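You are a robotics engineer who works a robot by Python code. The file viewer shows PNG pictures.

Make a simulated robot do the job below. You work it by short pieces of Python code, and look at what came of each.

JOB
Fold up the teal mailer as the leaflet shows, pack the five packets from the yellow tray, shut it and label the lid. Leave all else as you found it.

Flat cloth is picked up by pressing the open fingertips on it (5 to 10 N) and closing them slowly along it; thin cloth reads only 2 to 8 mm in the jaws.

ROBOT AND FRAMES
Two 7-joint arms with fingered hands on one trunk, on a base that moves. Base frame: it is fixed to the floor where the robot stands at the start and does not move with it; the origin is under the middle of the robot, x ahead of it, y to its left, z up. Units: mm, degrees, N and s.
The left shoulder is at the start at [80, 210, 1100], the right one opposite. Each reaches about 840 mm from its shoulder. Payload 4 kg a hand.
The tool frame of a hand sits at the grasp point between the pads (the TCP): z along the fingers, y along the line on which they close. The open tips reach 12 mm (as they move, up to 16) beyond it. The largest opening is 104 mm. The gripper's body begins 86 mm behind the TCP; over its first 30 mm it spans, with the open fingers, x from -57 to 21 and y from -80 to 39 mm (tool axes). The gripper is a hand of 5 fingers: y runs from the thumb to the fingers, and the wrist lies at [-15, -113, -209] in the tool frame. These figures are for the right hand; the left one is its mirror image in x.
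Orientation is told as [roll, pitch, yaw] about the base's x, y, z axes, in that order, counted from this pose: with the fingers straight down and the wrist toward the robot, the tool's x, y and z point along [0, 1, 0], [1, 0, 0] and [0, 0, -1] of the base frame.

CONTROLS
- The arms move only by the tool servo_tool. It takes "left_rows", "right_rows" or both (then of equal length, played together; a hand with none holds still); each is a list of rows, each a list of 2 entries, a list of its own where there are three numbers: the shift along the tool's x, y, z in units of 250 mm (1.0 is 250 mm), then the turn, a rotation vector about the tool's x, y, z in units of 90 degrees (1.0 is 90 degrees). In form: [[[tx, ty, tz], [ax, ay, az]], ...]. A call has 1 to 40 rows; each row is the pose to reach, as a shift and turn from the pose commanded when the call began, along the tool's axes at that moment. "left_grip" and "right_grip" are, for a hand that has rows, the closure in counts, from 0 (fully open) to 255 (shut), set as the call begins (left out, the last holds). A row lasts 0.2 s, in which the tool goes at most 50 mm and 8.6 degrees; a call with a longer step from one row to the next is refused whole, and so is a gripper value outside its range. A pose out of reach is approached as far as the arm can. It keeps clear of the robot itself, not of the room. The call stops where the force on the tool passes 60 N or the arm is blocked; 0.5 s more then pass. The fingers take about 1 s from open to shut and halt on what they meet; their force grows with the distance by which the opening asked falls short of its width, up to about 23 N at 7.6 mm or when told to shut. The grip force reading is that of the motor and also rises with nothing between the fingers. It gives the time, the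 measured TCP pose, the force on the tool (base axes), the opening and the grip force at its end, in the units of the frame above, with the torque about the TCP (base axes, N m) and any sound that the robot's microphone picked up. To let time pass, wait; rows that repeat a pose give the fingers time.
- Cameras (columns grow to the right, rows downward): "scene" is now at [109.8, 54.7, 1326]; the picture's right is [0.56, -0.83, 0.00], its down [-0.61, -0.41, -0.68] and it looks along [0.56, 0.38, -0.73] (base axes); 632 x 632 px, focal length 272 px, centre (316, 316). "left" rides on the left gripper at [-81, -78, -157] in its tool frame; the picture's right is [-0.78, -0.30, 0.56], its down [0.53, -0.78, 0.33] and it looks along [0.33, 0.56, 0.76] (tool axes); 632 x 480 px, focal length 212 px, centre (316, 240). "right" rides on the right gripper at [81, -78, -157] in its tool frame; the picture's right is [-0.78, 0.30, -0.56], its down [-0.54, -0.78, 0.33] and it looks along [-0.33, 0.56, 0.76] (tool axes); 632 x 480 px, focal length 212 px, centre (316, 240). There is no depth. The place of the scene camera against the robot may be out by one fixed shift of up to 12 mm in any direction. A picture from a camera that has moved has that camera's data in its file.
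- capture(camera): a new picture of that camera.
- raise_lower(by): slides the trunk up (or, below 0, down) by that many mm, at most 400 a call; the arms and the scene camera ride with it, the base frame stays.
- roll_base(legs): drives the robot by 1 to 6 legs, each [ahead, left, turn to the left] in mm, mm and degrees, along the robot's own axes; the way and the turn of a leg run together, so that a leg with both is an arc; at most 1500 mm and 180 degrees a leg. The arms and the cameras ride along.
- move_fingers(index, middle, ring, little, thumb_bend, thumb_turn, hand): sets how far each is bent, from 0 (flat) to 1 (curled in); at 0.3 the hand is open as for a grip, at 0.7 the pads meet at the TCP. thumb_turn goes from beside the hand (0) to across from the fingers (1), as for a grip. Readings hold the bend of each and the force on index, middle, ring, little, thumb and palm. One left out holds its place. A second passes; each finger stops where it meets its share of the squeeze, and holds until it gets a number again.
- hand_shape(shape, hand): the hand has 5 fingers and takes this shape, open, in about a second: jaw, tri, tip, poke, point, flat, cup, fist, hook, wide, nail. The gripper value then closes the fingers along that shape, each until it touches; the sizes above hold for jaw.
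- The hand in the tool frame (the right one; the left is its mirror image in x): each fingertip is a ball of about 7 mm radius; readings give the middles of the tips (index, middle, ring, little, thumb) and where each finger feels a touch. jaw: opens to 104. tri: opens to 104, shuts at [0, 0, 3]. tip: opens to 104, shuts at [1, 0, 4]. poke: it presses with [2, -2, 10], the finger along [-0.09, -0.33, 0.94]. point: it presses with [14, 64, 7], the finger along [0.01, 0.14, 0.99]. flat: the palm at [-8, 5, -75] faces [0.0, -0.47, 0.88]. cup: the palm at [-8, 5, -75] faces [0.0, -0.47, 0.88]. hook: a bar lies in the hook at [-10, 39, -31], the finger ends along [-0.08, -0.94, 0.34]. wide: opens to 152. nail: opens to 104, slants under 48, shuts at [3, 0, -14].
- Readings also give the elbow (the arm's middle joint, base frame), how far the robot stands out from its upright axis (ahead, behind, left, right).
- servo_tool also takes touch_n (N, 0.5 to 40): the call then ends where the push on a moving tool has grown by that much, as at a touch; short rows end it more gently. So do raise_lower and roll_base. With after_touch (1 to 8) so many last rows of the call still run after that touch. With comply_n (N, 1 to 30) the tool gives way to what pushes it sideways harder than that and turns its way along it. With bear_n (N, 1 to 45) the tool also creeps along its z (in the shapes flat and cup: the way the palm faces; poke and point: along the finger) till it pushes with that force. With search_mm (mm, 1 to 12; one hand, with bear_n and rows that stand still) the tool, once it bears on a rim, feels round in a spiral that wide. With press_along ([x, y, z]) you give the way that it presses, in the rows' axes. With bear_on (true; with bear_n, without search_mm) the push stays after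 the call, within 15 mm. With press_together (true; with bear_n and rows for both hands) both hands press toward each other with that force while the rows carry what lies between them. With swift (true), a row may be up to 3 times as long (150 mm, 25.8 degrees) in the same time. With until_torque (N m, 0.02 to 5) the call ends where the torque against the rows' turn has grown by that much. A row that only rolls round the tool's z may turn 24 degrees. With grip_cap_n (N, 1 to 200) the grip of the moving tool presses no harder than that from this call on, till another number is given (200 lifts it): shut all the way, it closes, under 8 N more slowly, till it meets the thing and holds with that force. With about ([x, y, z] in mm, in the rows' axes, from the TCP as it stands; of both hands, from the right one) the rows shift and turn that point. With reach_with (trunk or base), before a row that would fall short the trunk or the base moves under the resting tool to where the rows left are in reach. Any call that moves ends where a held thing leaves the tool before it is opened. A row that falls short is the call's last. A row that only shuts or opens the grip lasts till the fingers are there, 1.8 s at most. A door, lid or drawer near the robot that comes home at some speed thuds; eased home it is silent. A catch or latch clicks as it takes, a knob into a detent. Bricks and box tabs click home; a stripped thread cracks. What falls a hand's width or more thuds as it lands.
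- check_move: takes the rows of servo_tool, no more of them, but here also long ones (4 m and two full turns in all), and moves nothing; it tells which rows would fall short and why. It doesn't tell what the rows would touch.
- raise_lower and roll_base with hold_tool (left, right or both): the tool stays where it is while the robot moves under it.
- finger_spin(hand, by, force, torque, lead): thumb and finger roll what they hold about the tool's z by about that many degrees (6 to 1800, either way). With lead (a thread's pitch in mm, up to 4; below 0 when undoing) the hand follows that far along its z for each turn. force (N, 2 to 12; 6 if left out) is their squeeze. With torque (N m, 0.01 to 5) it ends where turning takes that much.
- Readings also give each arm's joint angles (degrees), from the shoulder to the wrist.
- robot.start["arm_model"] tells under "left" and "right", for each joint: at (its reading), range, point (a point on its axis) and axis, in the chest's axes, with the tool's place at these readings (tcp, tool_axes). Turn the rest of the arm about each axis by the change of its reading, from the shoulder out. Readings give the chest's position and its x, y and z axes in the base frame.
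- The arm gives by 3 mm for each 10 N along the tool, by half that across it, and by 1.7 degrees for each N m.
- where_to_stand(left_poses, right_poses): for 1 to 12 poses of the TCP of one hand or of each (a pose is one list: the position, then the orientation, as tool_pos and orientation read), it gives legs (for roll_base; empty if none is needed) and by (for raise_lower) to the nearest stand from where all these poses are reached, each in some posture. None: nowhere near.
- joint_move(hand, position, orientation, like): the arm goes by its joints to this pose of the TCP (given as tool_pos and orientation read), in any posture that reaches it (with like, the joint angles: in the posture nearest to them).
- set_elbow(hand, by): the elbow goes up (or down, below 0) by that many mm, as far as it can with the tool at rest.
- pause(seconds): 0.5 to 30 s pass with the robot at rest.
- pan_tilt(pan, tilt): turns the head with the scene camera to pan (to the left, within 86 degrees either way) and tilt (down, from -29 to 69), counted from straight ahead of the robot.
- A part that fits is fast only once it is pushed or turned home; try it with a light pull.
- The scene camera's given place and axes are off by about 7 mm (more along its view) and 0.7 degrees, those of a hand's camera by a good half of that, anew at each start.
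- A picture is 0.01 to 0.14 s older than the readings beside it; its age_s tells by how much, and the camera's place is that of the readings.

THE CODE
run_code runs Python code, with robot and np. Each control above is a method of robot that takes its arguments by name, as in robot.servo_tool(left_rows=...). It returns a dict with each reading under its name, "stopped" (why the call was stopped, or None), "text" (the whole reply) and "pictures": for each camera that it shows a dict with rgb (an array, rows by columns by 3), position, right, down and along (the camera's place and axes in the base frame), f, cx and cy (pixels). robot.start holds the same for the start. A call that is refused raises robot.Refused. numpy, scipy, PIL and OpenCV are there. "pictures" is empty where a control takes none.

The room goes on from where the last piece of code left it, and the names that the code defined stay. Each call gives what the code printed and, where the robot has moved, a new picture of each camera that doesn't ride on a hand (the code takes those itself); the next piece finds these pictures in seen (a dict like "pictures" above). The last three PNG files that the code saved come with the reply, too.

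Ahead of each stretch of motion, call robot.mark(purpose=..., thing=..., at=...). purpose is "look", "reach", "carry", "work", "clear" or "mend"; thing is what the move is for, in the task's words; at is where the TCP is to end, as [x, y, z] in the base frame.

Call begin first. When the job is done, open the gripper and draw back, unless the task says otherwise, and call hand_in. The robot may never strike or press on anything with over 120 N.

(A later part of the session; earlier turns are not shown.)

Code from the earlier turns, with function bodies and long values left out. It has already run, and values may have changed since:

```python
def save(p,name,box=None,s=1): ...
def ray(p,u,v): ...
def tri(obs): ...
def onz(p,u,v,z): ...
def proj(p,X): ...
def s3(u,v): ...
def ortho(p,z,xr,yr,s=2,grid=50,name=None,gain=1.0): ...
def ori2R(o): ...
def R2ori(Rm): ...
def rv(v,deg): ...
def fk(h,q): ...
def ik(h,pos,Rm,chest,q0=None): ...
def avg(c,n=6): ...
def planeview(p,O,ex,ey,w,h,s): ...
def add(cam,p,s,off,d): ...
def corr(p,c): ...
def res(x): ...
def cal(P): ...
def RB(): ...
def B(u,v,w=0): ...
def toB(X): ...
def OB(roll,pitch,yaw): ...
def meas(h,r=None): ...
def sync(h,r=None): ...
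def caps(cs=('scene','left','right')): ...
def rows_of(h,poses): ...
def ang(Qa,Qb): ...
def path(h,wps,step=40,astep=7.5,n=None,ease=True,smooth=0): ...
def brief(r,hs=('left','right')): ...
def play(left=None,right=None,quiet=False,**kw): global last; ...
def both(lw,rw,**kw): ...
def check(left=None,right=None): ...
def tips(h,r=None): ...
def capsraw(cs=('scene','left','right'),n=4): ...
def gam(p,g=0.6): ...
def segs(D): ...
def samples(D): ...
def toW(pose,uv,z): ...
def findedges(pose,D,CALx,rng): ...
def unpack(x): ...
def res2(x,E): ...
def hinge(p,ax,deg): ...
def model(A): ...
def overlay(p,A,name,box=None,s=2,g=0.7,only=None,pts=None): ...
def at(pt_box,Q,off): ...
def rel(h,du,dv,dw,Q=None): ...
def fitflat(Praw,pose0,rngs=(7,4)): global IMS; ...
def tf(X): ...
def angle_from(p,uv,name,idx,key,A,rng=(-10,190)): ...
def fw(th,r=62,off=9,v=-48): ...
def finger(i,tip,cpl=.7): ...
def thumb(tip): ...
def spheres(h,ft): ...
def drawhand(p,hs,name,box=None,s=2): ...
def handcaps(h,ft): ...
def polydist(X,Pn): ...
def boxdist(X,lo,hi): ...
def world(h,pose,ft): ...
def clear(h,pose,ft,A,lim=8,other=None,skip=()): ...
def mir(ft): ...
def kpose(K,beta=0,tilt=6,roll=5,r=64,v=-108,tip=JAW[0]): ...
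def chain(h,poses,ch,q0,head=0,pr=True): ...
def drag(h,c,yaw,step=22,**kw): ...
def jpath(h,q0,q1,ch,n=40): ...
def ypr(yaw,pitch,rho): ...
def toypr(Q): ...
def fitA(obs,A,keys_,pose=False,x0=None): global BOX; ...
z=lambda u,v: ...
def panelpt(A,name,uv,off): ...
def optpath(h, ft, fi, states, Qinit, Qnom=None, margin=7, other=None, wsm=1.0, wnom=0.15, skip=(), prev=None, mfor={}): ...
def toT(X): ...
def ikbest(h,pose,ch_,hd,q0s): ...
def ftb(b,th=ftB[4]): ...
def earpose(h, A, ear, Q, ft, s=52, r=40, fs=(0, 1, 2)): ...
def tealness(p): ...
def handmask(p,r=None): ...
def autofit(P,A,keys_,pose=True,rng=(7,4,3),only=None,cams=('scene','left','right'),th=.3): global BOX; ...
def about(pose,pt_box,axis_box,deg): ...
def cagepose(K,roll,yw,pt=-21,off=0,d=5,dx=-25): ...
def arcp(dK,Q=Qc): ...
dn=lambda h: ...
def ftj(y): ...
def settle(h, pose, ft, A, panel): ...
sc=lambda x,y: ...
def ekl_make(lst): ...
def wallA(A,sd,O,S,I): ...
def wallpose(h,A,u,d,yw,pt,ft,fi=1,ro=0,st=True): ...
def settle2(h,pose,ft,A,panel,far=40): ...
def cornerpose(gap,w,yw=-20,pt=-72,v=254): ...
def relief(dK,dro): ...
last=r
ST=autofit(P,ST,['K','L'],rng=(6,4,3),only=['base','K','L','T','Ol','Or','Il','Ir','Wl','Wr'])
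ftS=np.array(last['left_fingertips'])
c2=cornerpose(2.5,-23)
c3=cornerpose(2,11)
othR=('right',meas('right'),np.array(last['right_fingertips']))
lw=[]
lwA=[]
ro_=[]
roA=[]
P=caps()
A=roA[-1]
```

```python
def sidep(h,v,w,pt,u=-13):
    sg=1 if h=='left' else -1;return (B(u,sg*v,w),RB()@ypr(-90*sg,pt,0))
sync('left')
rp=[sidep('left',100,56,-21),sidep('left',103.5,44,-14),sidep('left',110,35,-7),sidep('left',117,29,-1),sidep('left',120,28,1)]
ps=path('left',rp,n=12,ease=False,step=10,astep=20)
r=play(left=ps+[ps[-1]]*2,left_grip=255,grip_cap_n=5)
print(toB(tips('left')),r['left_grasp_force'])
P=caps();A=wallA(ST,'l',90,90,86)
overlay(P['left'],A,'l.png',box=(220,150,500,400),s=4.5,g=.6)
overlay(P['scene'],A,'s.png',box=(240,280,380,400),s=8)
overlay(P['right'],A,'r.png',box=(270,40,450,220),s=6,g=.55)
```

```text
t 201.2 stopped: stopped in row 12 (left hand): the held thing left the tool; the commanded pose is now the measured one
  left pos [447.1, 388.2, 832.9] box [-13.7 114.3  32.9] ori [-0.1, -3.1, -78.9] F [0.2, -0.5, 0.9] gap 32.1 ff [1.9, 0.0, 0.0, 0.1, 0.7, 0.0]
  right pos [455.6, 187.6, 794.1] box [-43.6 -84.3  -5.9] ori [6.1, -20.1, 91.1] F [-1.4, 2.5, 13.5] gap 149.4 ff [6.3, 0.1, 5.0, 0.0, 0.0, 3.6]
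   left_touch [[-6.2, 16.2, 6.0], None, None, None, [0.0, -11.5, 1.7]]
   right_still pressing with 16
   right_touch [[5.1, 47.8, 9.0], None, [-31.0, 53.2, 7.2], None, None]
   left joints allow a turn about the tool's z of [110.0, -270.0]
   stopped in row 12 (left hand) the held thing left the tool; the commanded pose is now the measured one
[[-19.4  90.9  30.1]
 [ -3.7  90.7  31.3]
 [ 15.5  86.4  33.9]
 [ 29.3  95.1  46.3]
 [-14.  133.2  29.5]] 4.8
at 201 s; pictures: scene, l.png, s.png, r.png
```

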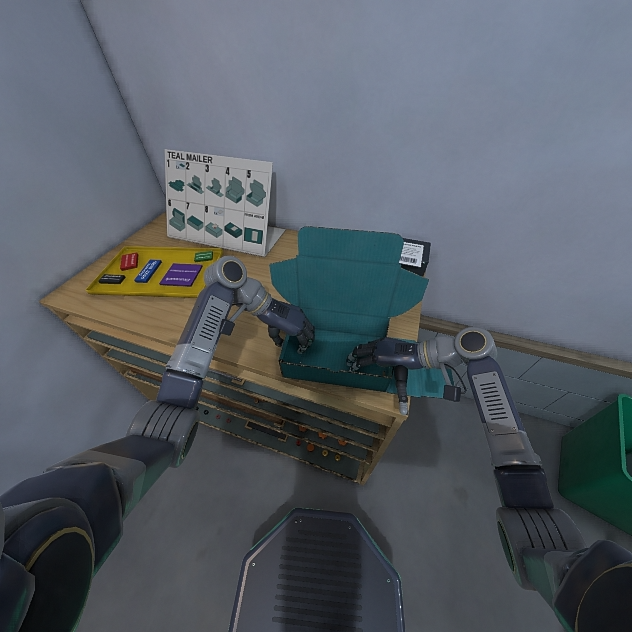

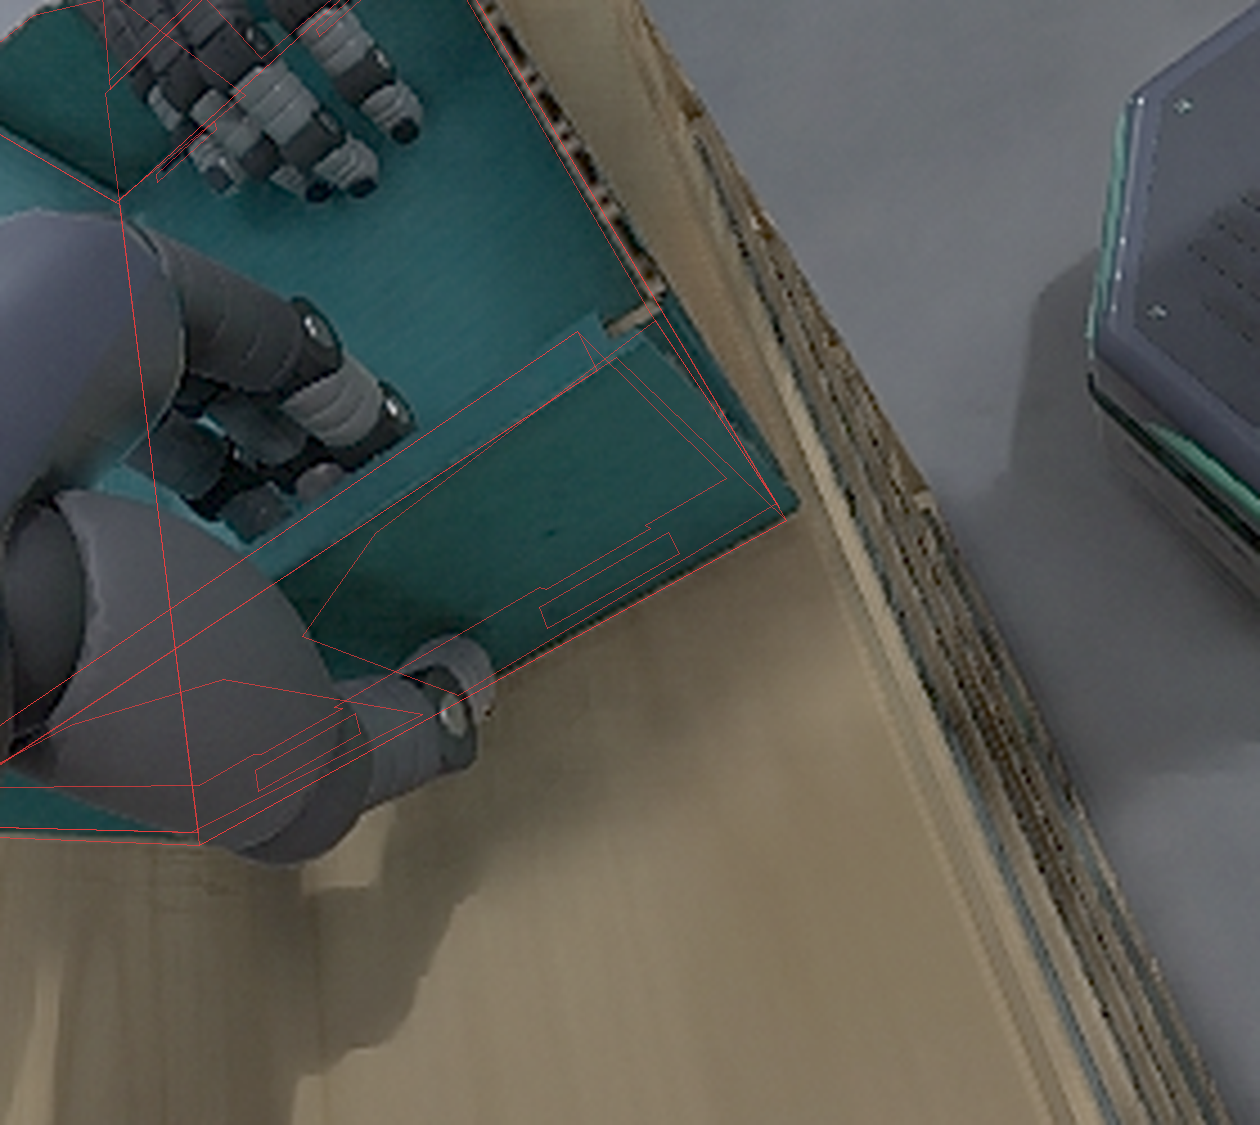

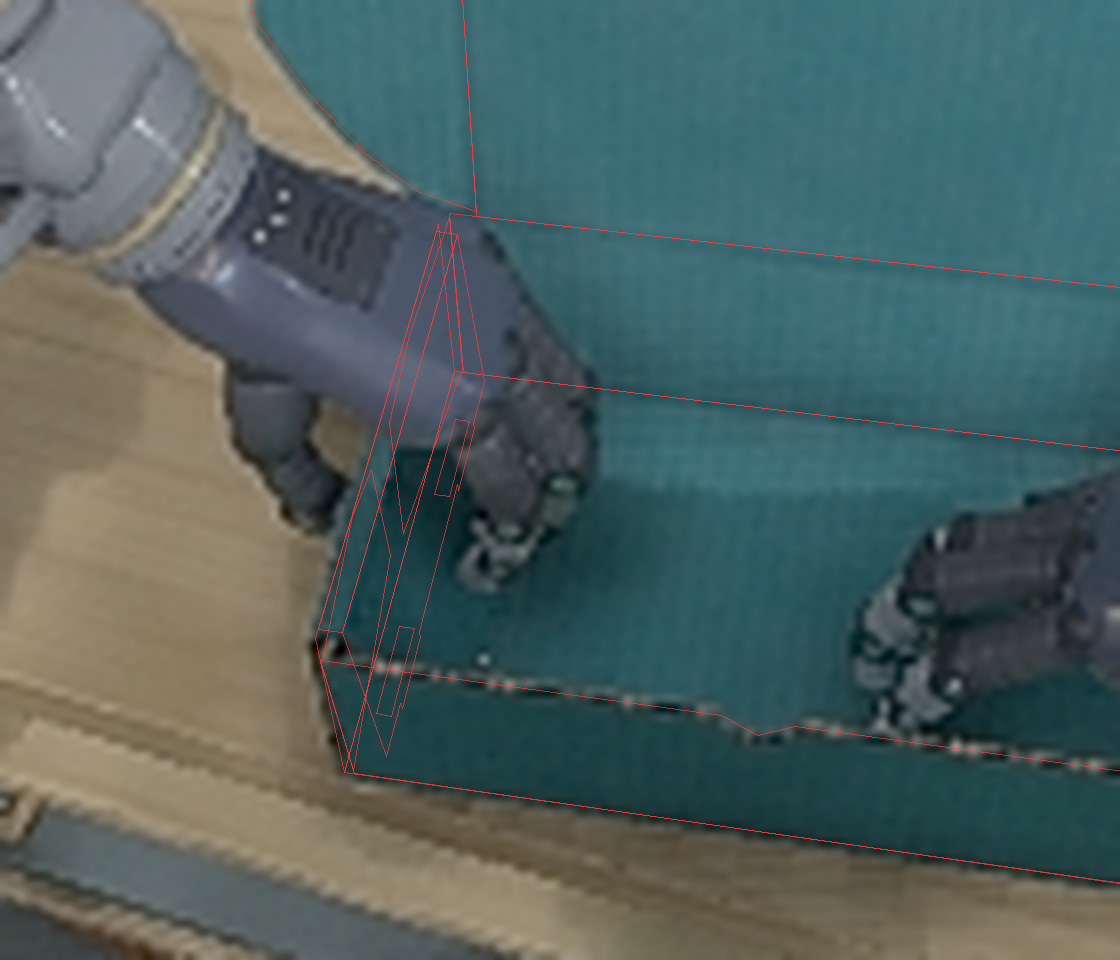

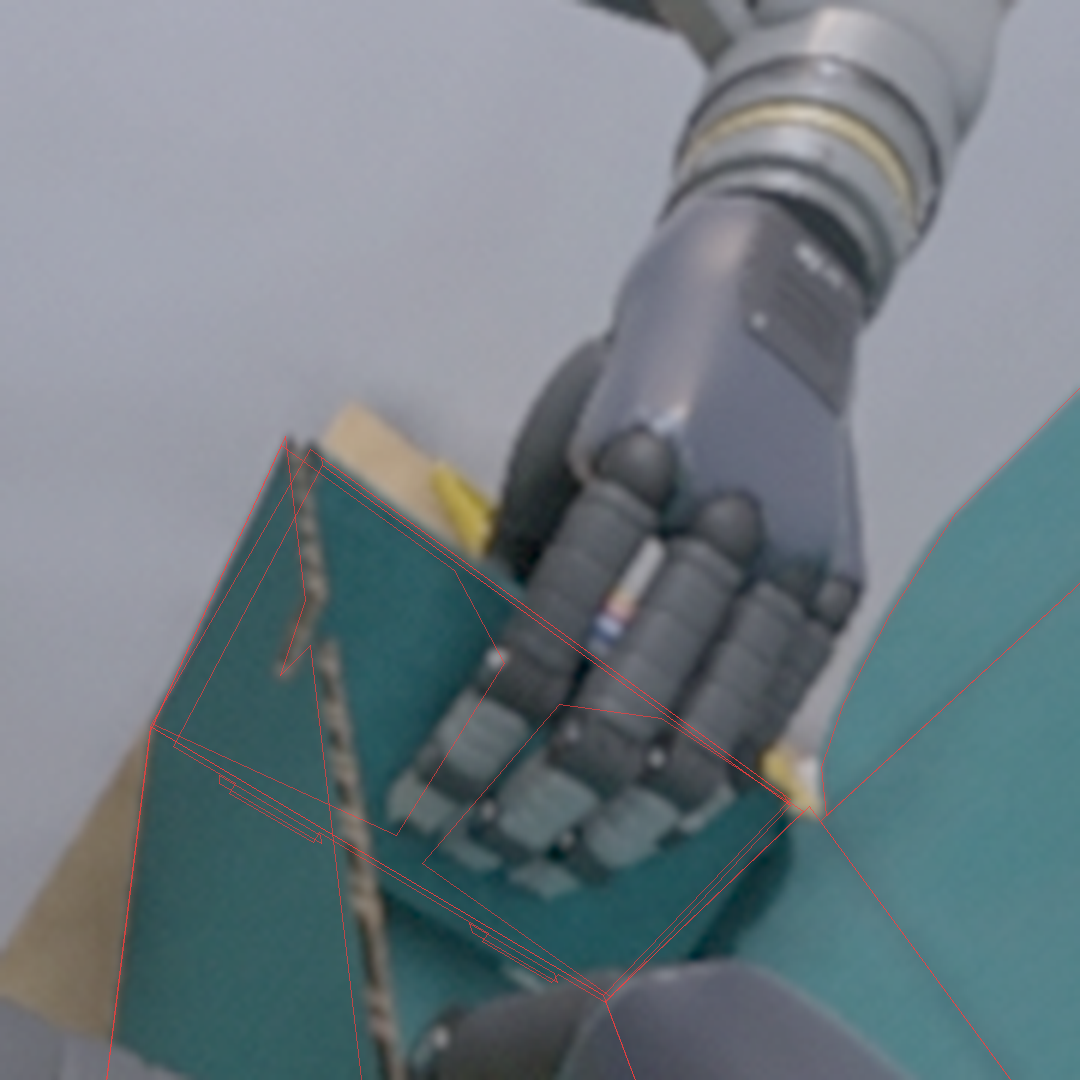

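```python
ps=path('left',[sidep('left',117.5,30,-1),sidep('left',120,28,0)],n=3,ease=False)
r=play(left=ps+[ps[-1]]*4,left_grip=255,grip_cap_n=16)
print(toB(tips('left')),r['left_grasp_force'])
P=caps();A=wallA(ST,'l',90,90,90)
overlay(P['left'],A,'l.png',box=(220,150,500,400),s=4.5,g=.6)
overlay(P['scene'],None,'s.png',box=(260,300,340,380),s=13,g=.5)
overlay(P['right'],A,'r.png',box=(270,70,450,230),s=6,g=.5)
```

```text
t 202.8 stopped: None
  left pos [446.7, 392.1, 831.9] box [-13.4 118.2  31.9] ori [-0.1, -0.5, -79.2] F [0.2, -6.5, 5.9] gap 26.4 ff [12.2, 4.9, 0.3, 0.0, 9.7, 0.0]
  right pos [456.4, 187.1, 794.1] box [-42.9 -84.9  -5.9] ori [6.1, -20.2, 91.1] F [-1.9, 4.1, 16.6] gap 149.5 ff [6.8, 0.2, 4.9, 0.0, 0.1, 4.8]
   left_mean force [-0.22, -6.15, 6.24]
   left_touch [[-6.9, 17.2, 5.0], [10.2, 16.6, 5.0], [27.4, 15.1, 2.8], None, [-0.9, -9.5, 0.6]]
   right_mean force [-1.13, 3.89, 16.43]
   right_still pressing with 16
   right_touch [[4.7, 47.6, 9.2], None, [-31.0, 54.0, 6.7], None, None]
   left joints allow a turn about the tool's z of [110.0, -270.0]
[[-20.6  97.3  27.2]
 [ -3.4  97.   28.9]
 [ 13.9  97.3  32.3]
 [ 30.7 100.1  44.2]
 [-14.  131.9  30.7]] 16.1
at 203 s; pictures: scene, l.png, s.png, r.png
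```

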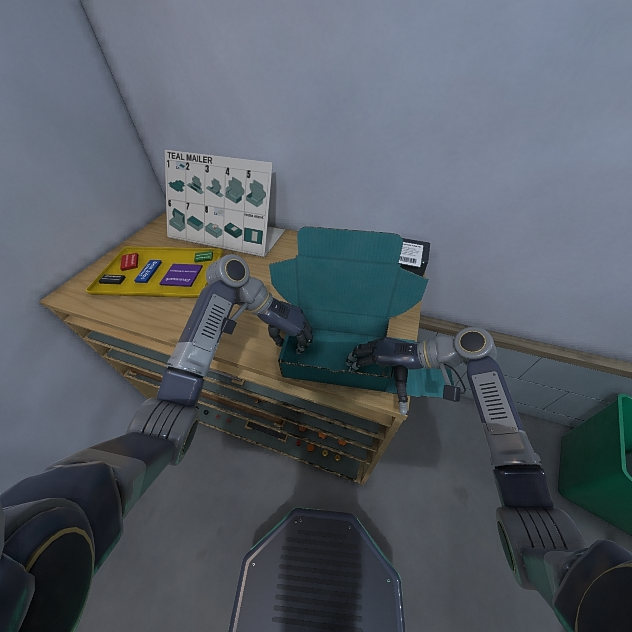

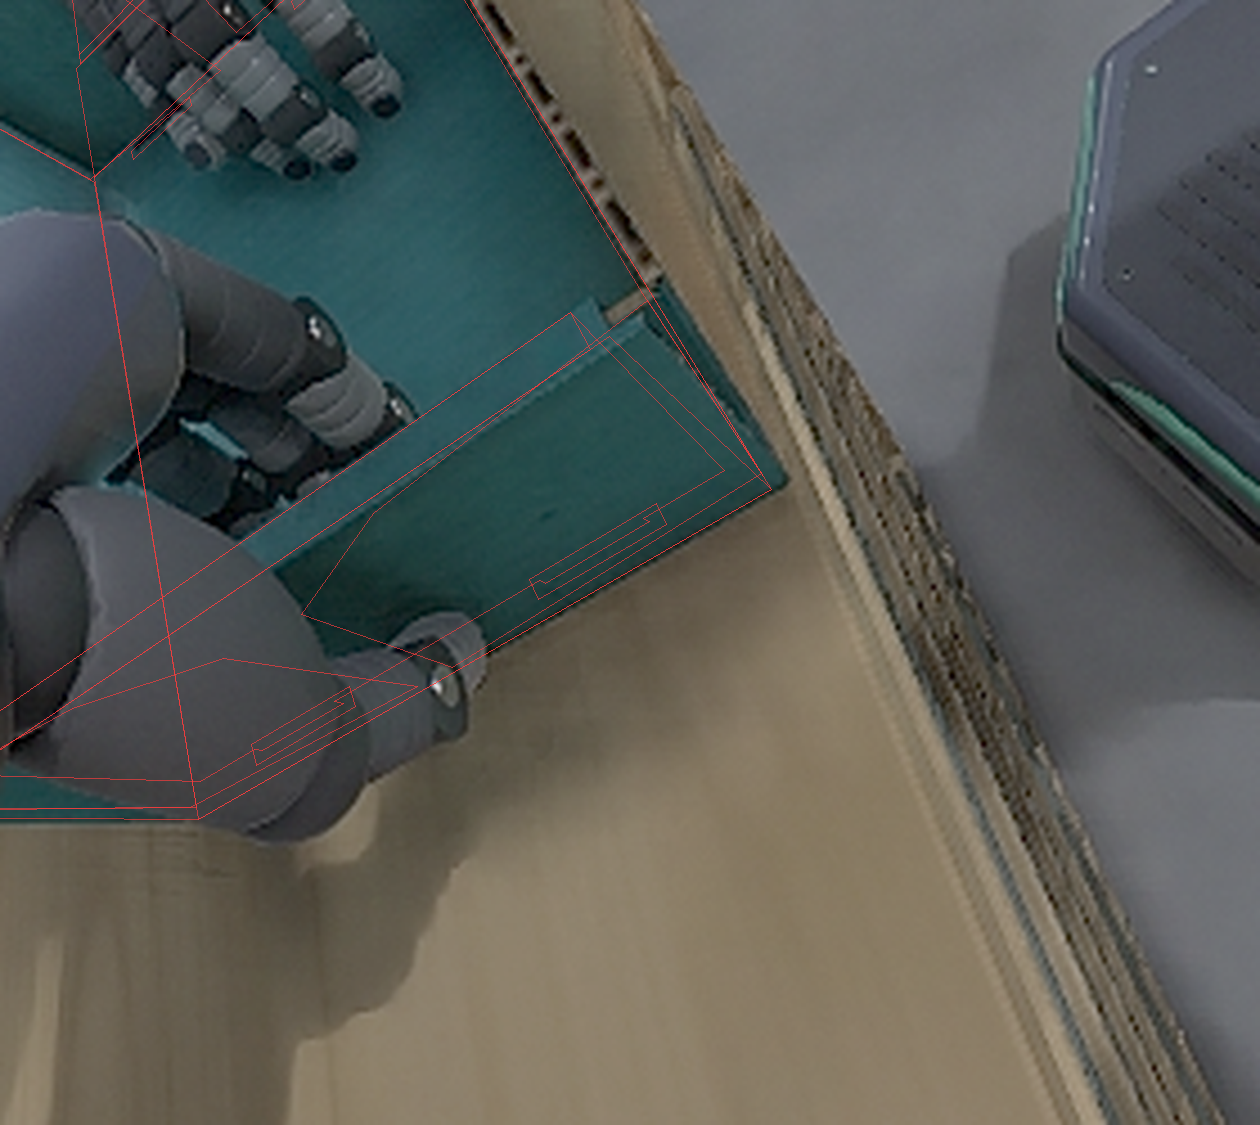

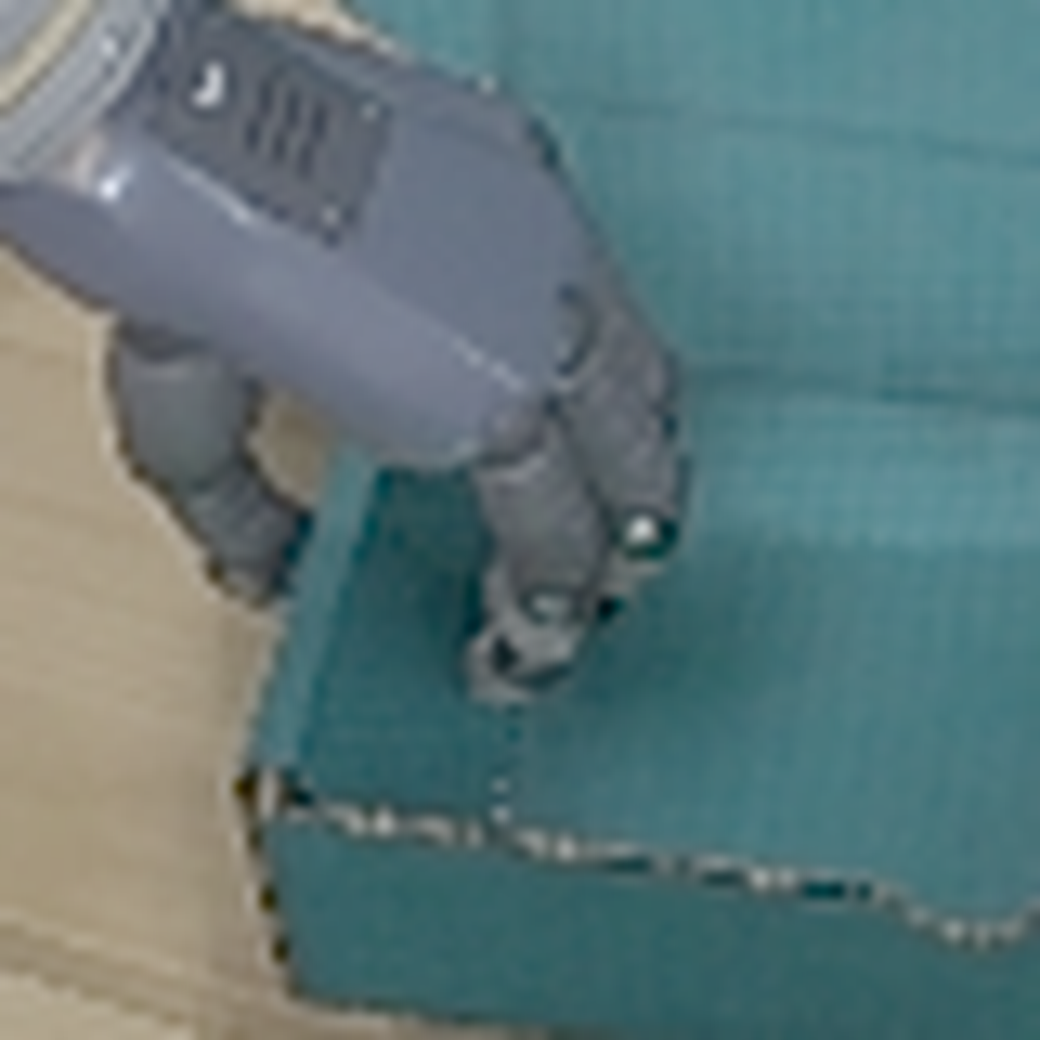

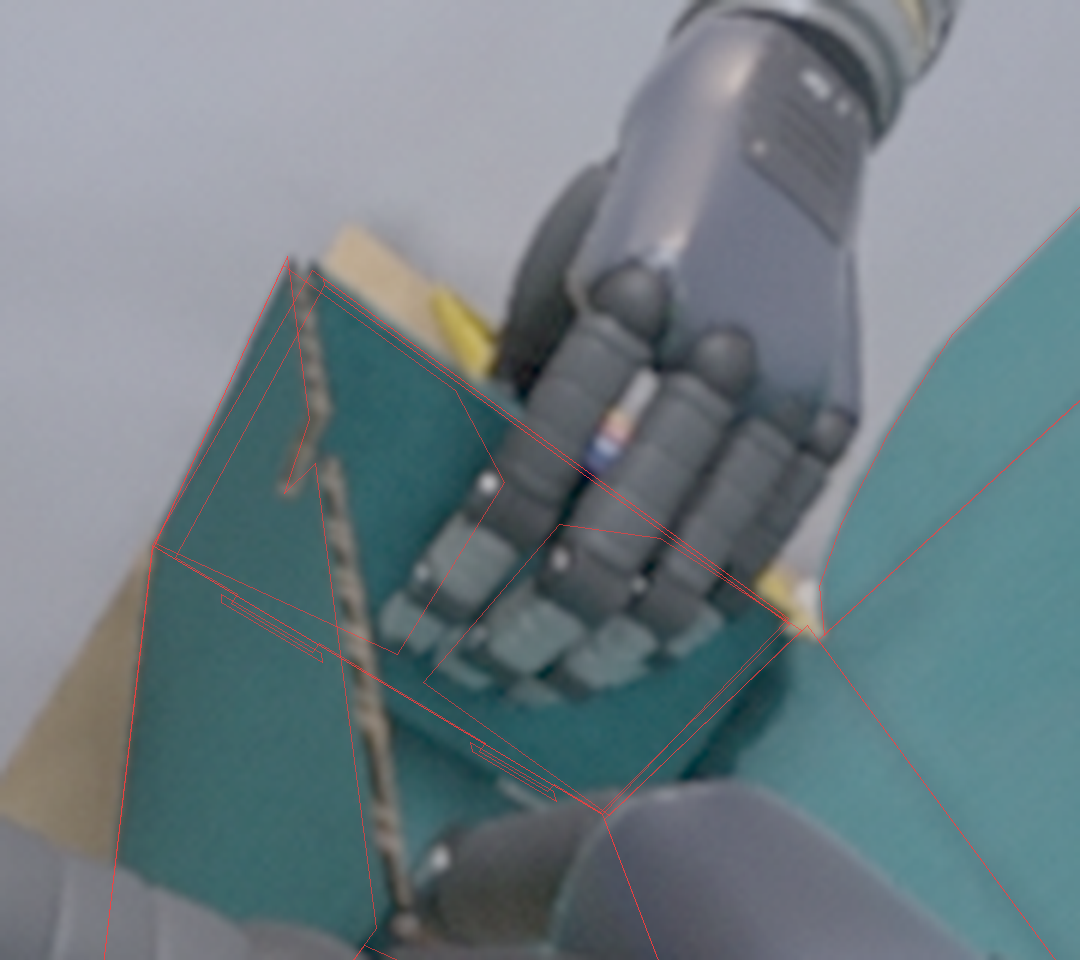

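```python
ps=path('left',[sidep('left',120,32,-4),sidep('left',120.5,33,-9)],n=4,ease=False)
r=play(left=ps+[ps[-1]]*3,left_grip=255,grip_cap_n=200)
print(toB(tips('left')),r['left_grasp_force'])
P=caps();A=wallA(ST,'l',90,90,90)
overlay(P['left'],A,'l.png',box=(220,150,500,400),s=4.5,g=.6)
overlay(P['scene'],None,'s.png',box=(260,300,340,380),s=13,g=.5)
overlay(P['right'],A,'r.png',box=(270,70,450,230),s=6,g=.5)
```

```text
t 204.7 stopped: None
  left pos [445.1, 394.3, 833.7] box [-14.5 120.6  33.7] ori [-0.1, -8.7, -78.9] F [-1.8, 3.2, -0.1] gap 9.3 ff [10.3, 3.7, 0.0, 1.2, 18.1, 0.0]
  right pos [456.9, 187.3, 794.4] box [-42.4 -84.8  -5.6] ori [6.1, -20.3, 91.1] F [-1.0, 0.3, 15.0] gap 149.0 ff [7.6, 0.0, 5.6, 0.1, 0.1, 3.5]
   left_mean force [-0.34, 2.93, 0.01]
   left_touch [[-5.4, 6.4, 2.8], [10.7, 5.6, 2.1], None, [43.4, 8.7, -11.6], [0.4, -2.4, 1.6]]
   right_mean force [-1.61, 0.54, 16.64]
   right_still pressing with 16
   right_touch [[4.0, 47.8, 9.0], None, [-31.1, 52.9, 6.9], None, None]
   left joints allow a turn about the tool's z of [110.0, -160.0]
[[-19.1 111.2  31.5]
 [ -4.  109.8  32.3]
 [ 13.  107.1  37.2]
 [ 27.6 108.5  47.4]
 [-14.5 128.3  31.5]] 22.7
at 205 s; pictures: scene, l.png, s.png, r.png
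```

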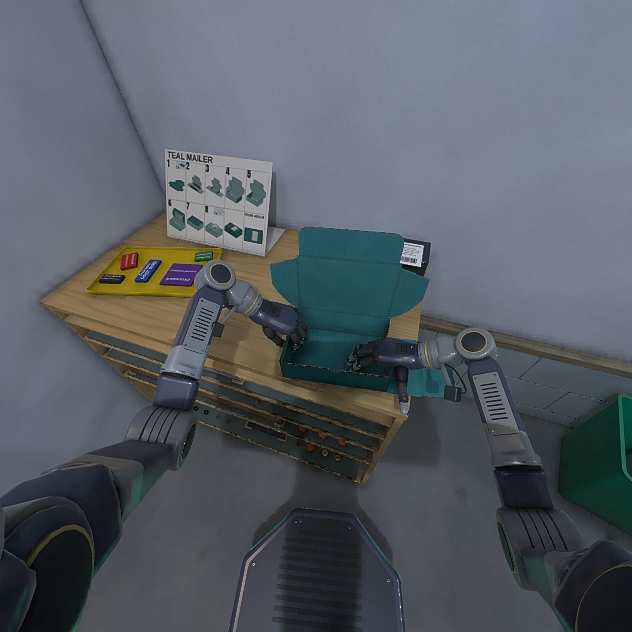

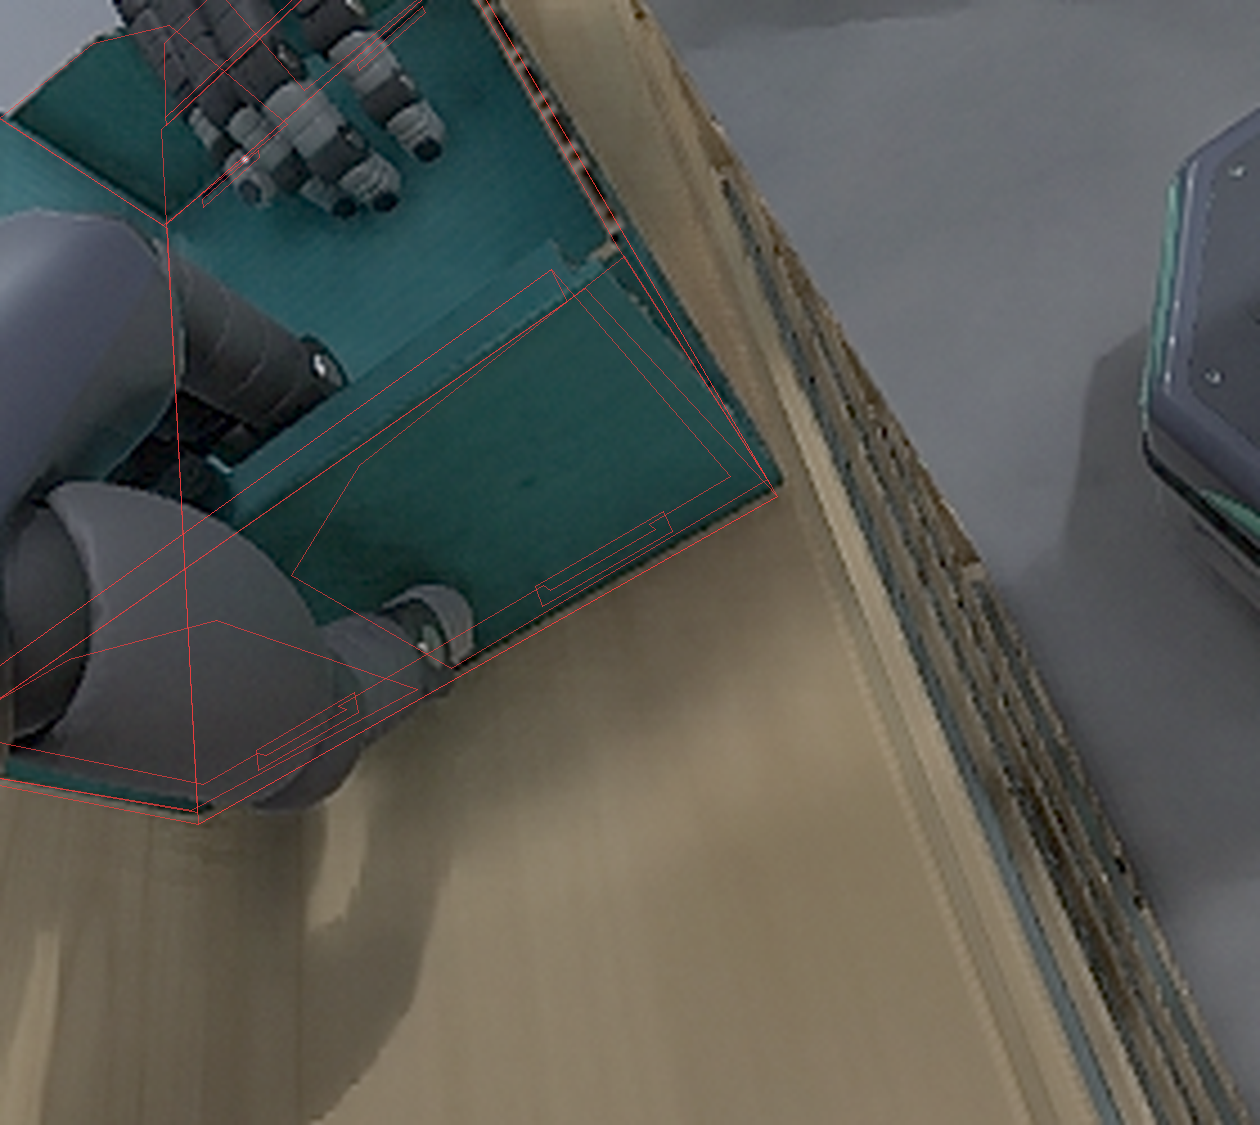

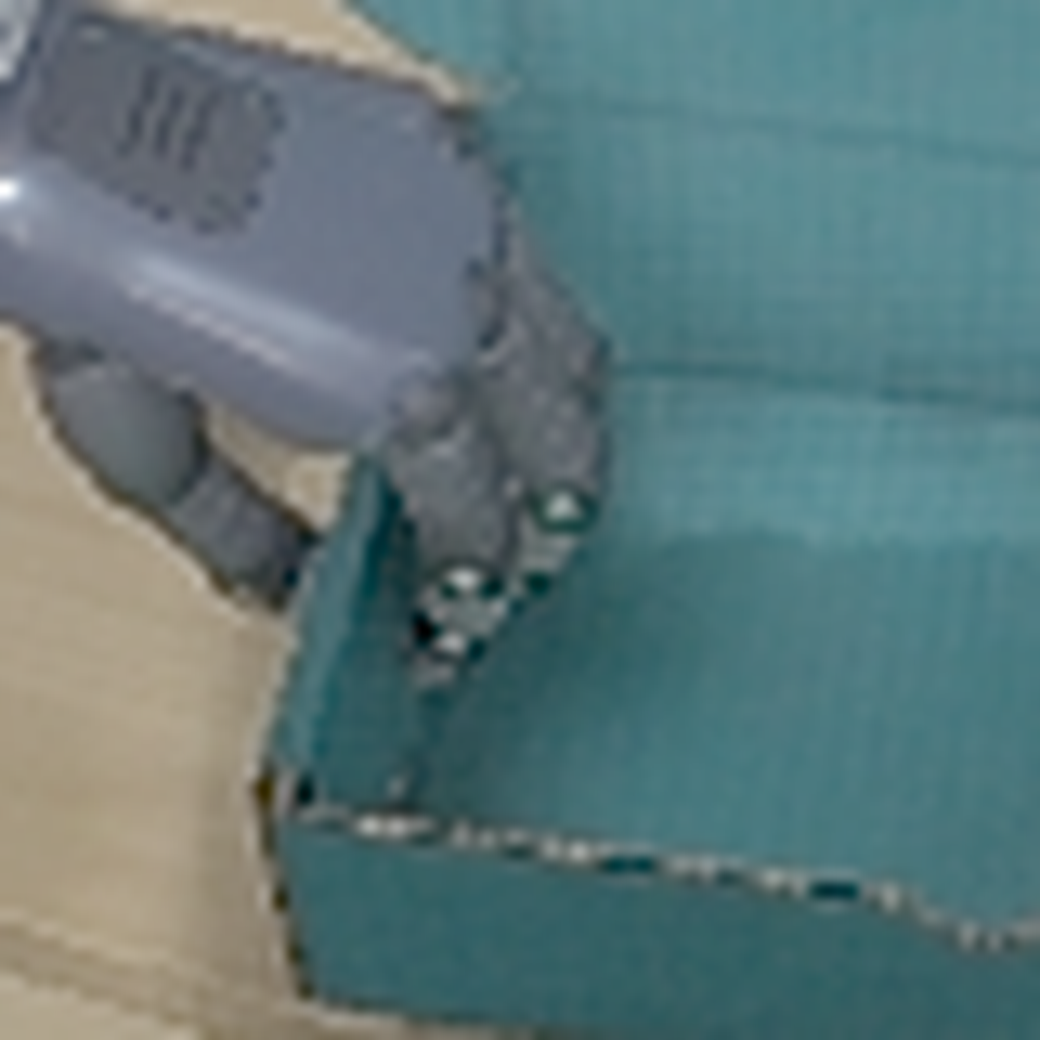

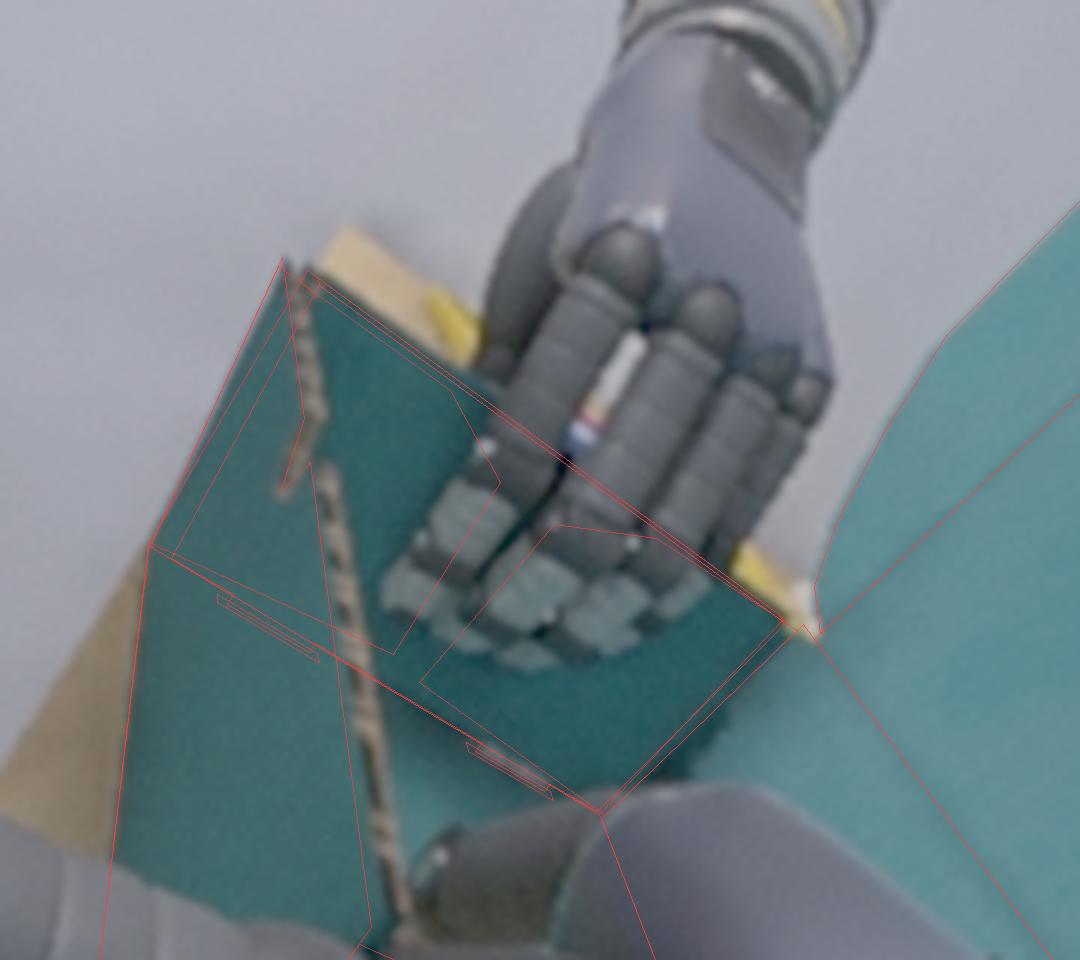

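```python
ps=path('left',[sidep('left',121.5,30,-2),sidep('left',122,26,5)],n=4,ease=False)
r=play(left=ps+[ps[-1]]*2)
print(toB(tips('left')),r['left_grasp_force']);print(r['text'][-600:])
P=caps();A=wallA(ST,'l',90,90,90)
overlay(P['left'],A,'l.png',box=(220,150,500,400),s=4.5,g=.6)
overlay(P['scene'],None,'s.png',box=(260,300,340,380),s=13,g=.5)
overlay(P['right'],None,'r.png',box=(270,70,450,230),s=6,g=.5)
```

```text
t 206.1 stopped: None
  left pos [445.2, 394.6, 832.4] box [-14.4 120.9  32.4] ori [0.3, 4.7, -79.0] F [-3.5, -1.1, 11.4] gap 9.3 ff [13.9, 5.2, 0.8, 0.0, 19.3, 0.0]
  right pos [456.6, 186.9, 794.3] box [-42.8 -85.2  -5.7] ori [6.1, -20.3, 91.0] F [-0.9, 2.3, 15.4] gap 149.2 ff [7.2, 0.1, 5.5, 0.0, 0.1, 3.4]
   left_mean force [-3.15, -1.27, 11.62]
   left_touch [[-3.2, 5.4, 4.3], [11.1, 5.9, 2.6], [27.6, 5.7, 0.6], None, [-0.2, -2.6, 0.8]]
   right_mean force [-0.06, 3.14, 16.01]
   right_still pressing with 16
   right_touch [[4.5, 47.7, 8.9], None, [-30.7, 53.3, 6.8], None, None]
   left joints allow a turn about the tool's z of [110.0, -260.0]
   heard click, click
[[-18.4 111.1  27.5]
 [ -3.6 110.1  29.4]
 [ 13.8 109.   32.3]
 [ 28.9 107.7  43.5]
 [-14.4 128.9  32.1]] 23.2
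, [-27.5, 50.7, 0.1], [-44.2, 56.1, -18.5], [107.0, -42.3, -88.5]]
right_touch: [[4.5, 47.7, 8.9], -, [-30.7, 53.3, 6.8], -, -]
right_joint angles: [42.6, 27.5, -47.5, 79.3, 75.9, -83.5, -69.1]
right_elbow: [225.8, -96.9, 887.3]
left joints allow a turn about the tool's z of: [110.0, -260.0]
trunk travel left (down, up): [-534.0, 306.0]
robot x, y, heading: [-16.8, 156.0, 15.2]
stands out: [578.0, 270.0, 335.0, 365.0]
chest position: [-17.0, 152.9, 1158.8]
chest axes: [[0.9638, 0.2666, 0.0007], [-0.2666, 0.9638, -0.0001], [-0.0007, -0.0001, 1.0]]
head pan, tilt: [4.9, 48.0]
heard: click, click
at 206 s; pictures: scene, l.png, s.png, r.png
```

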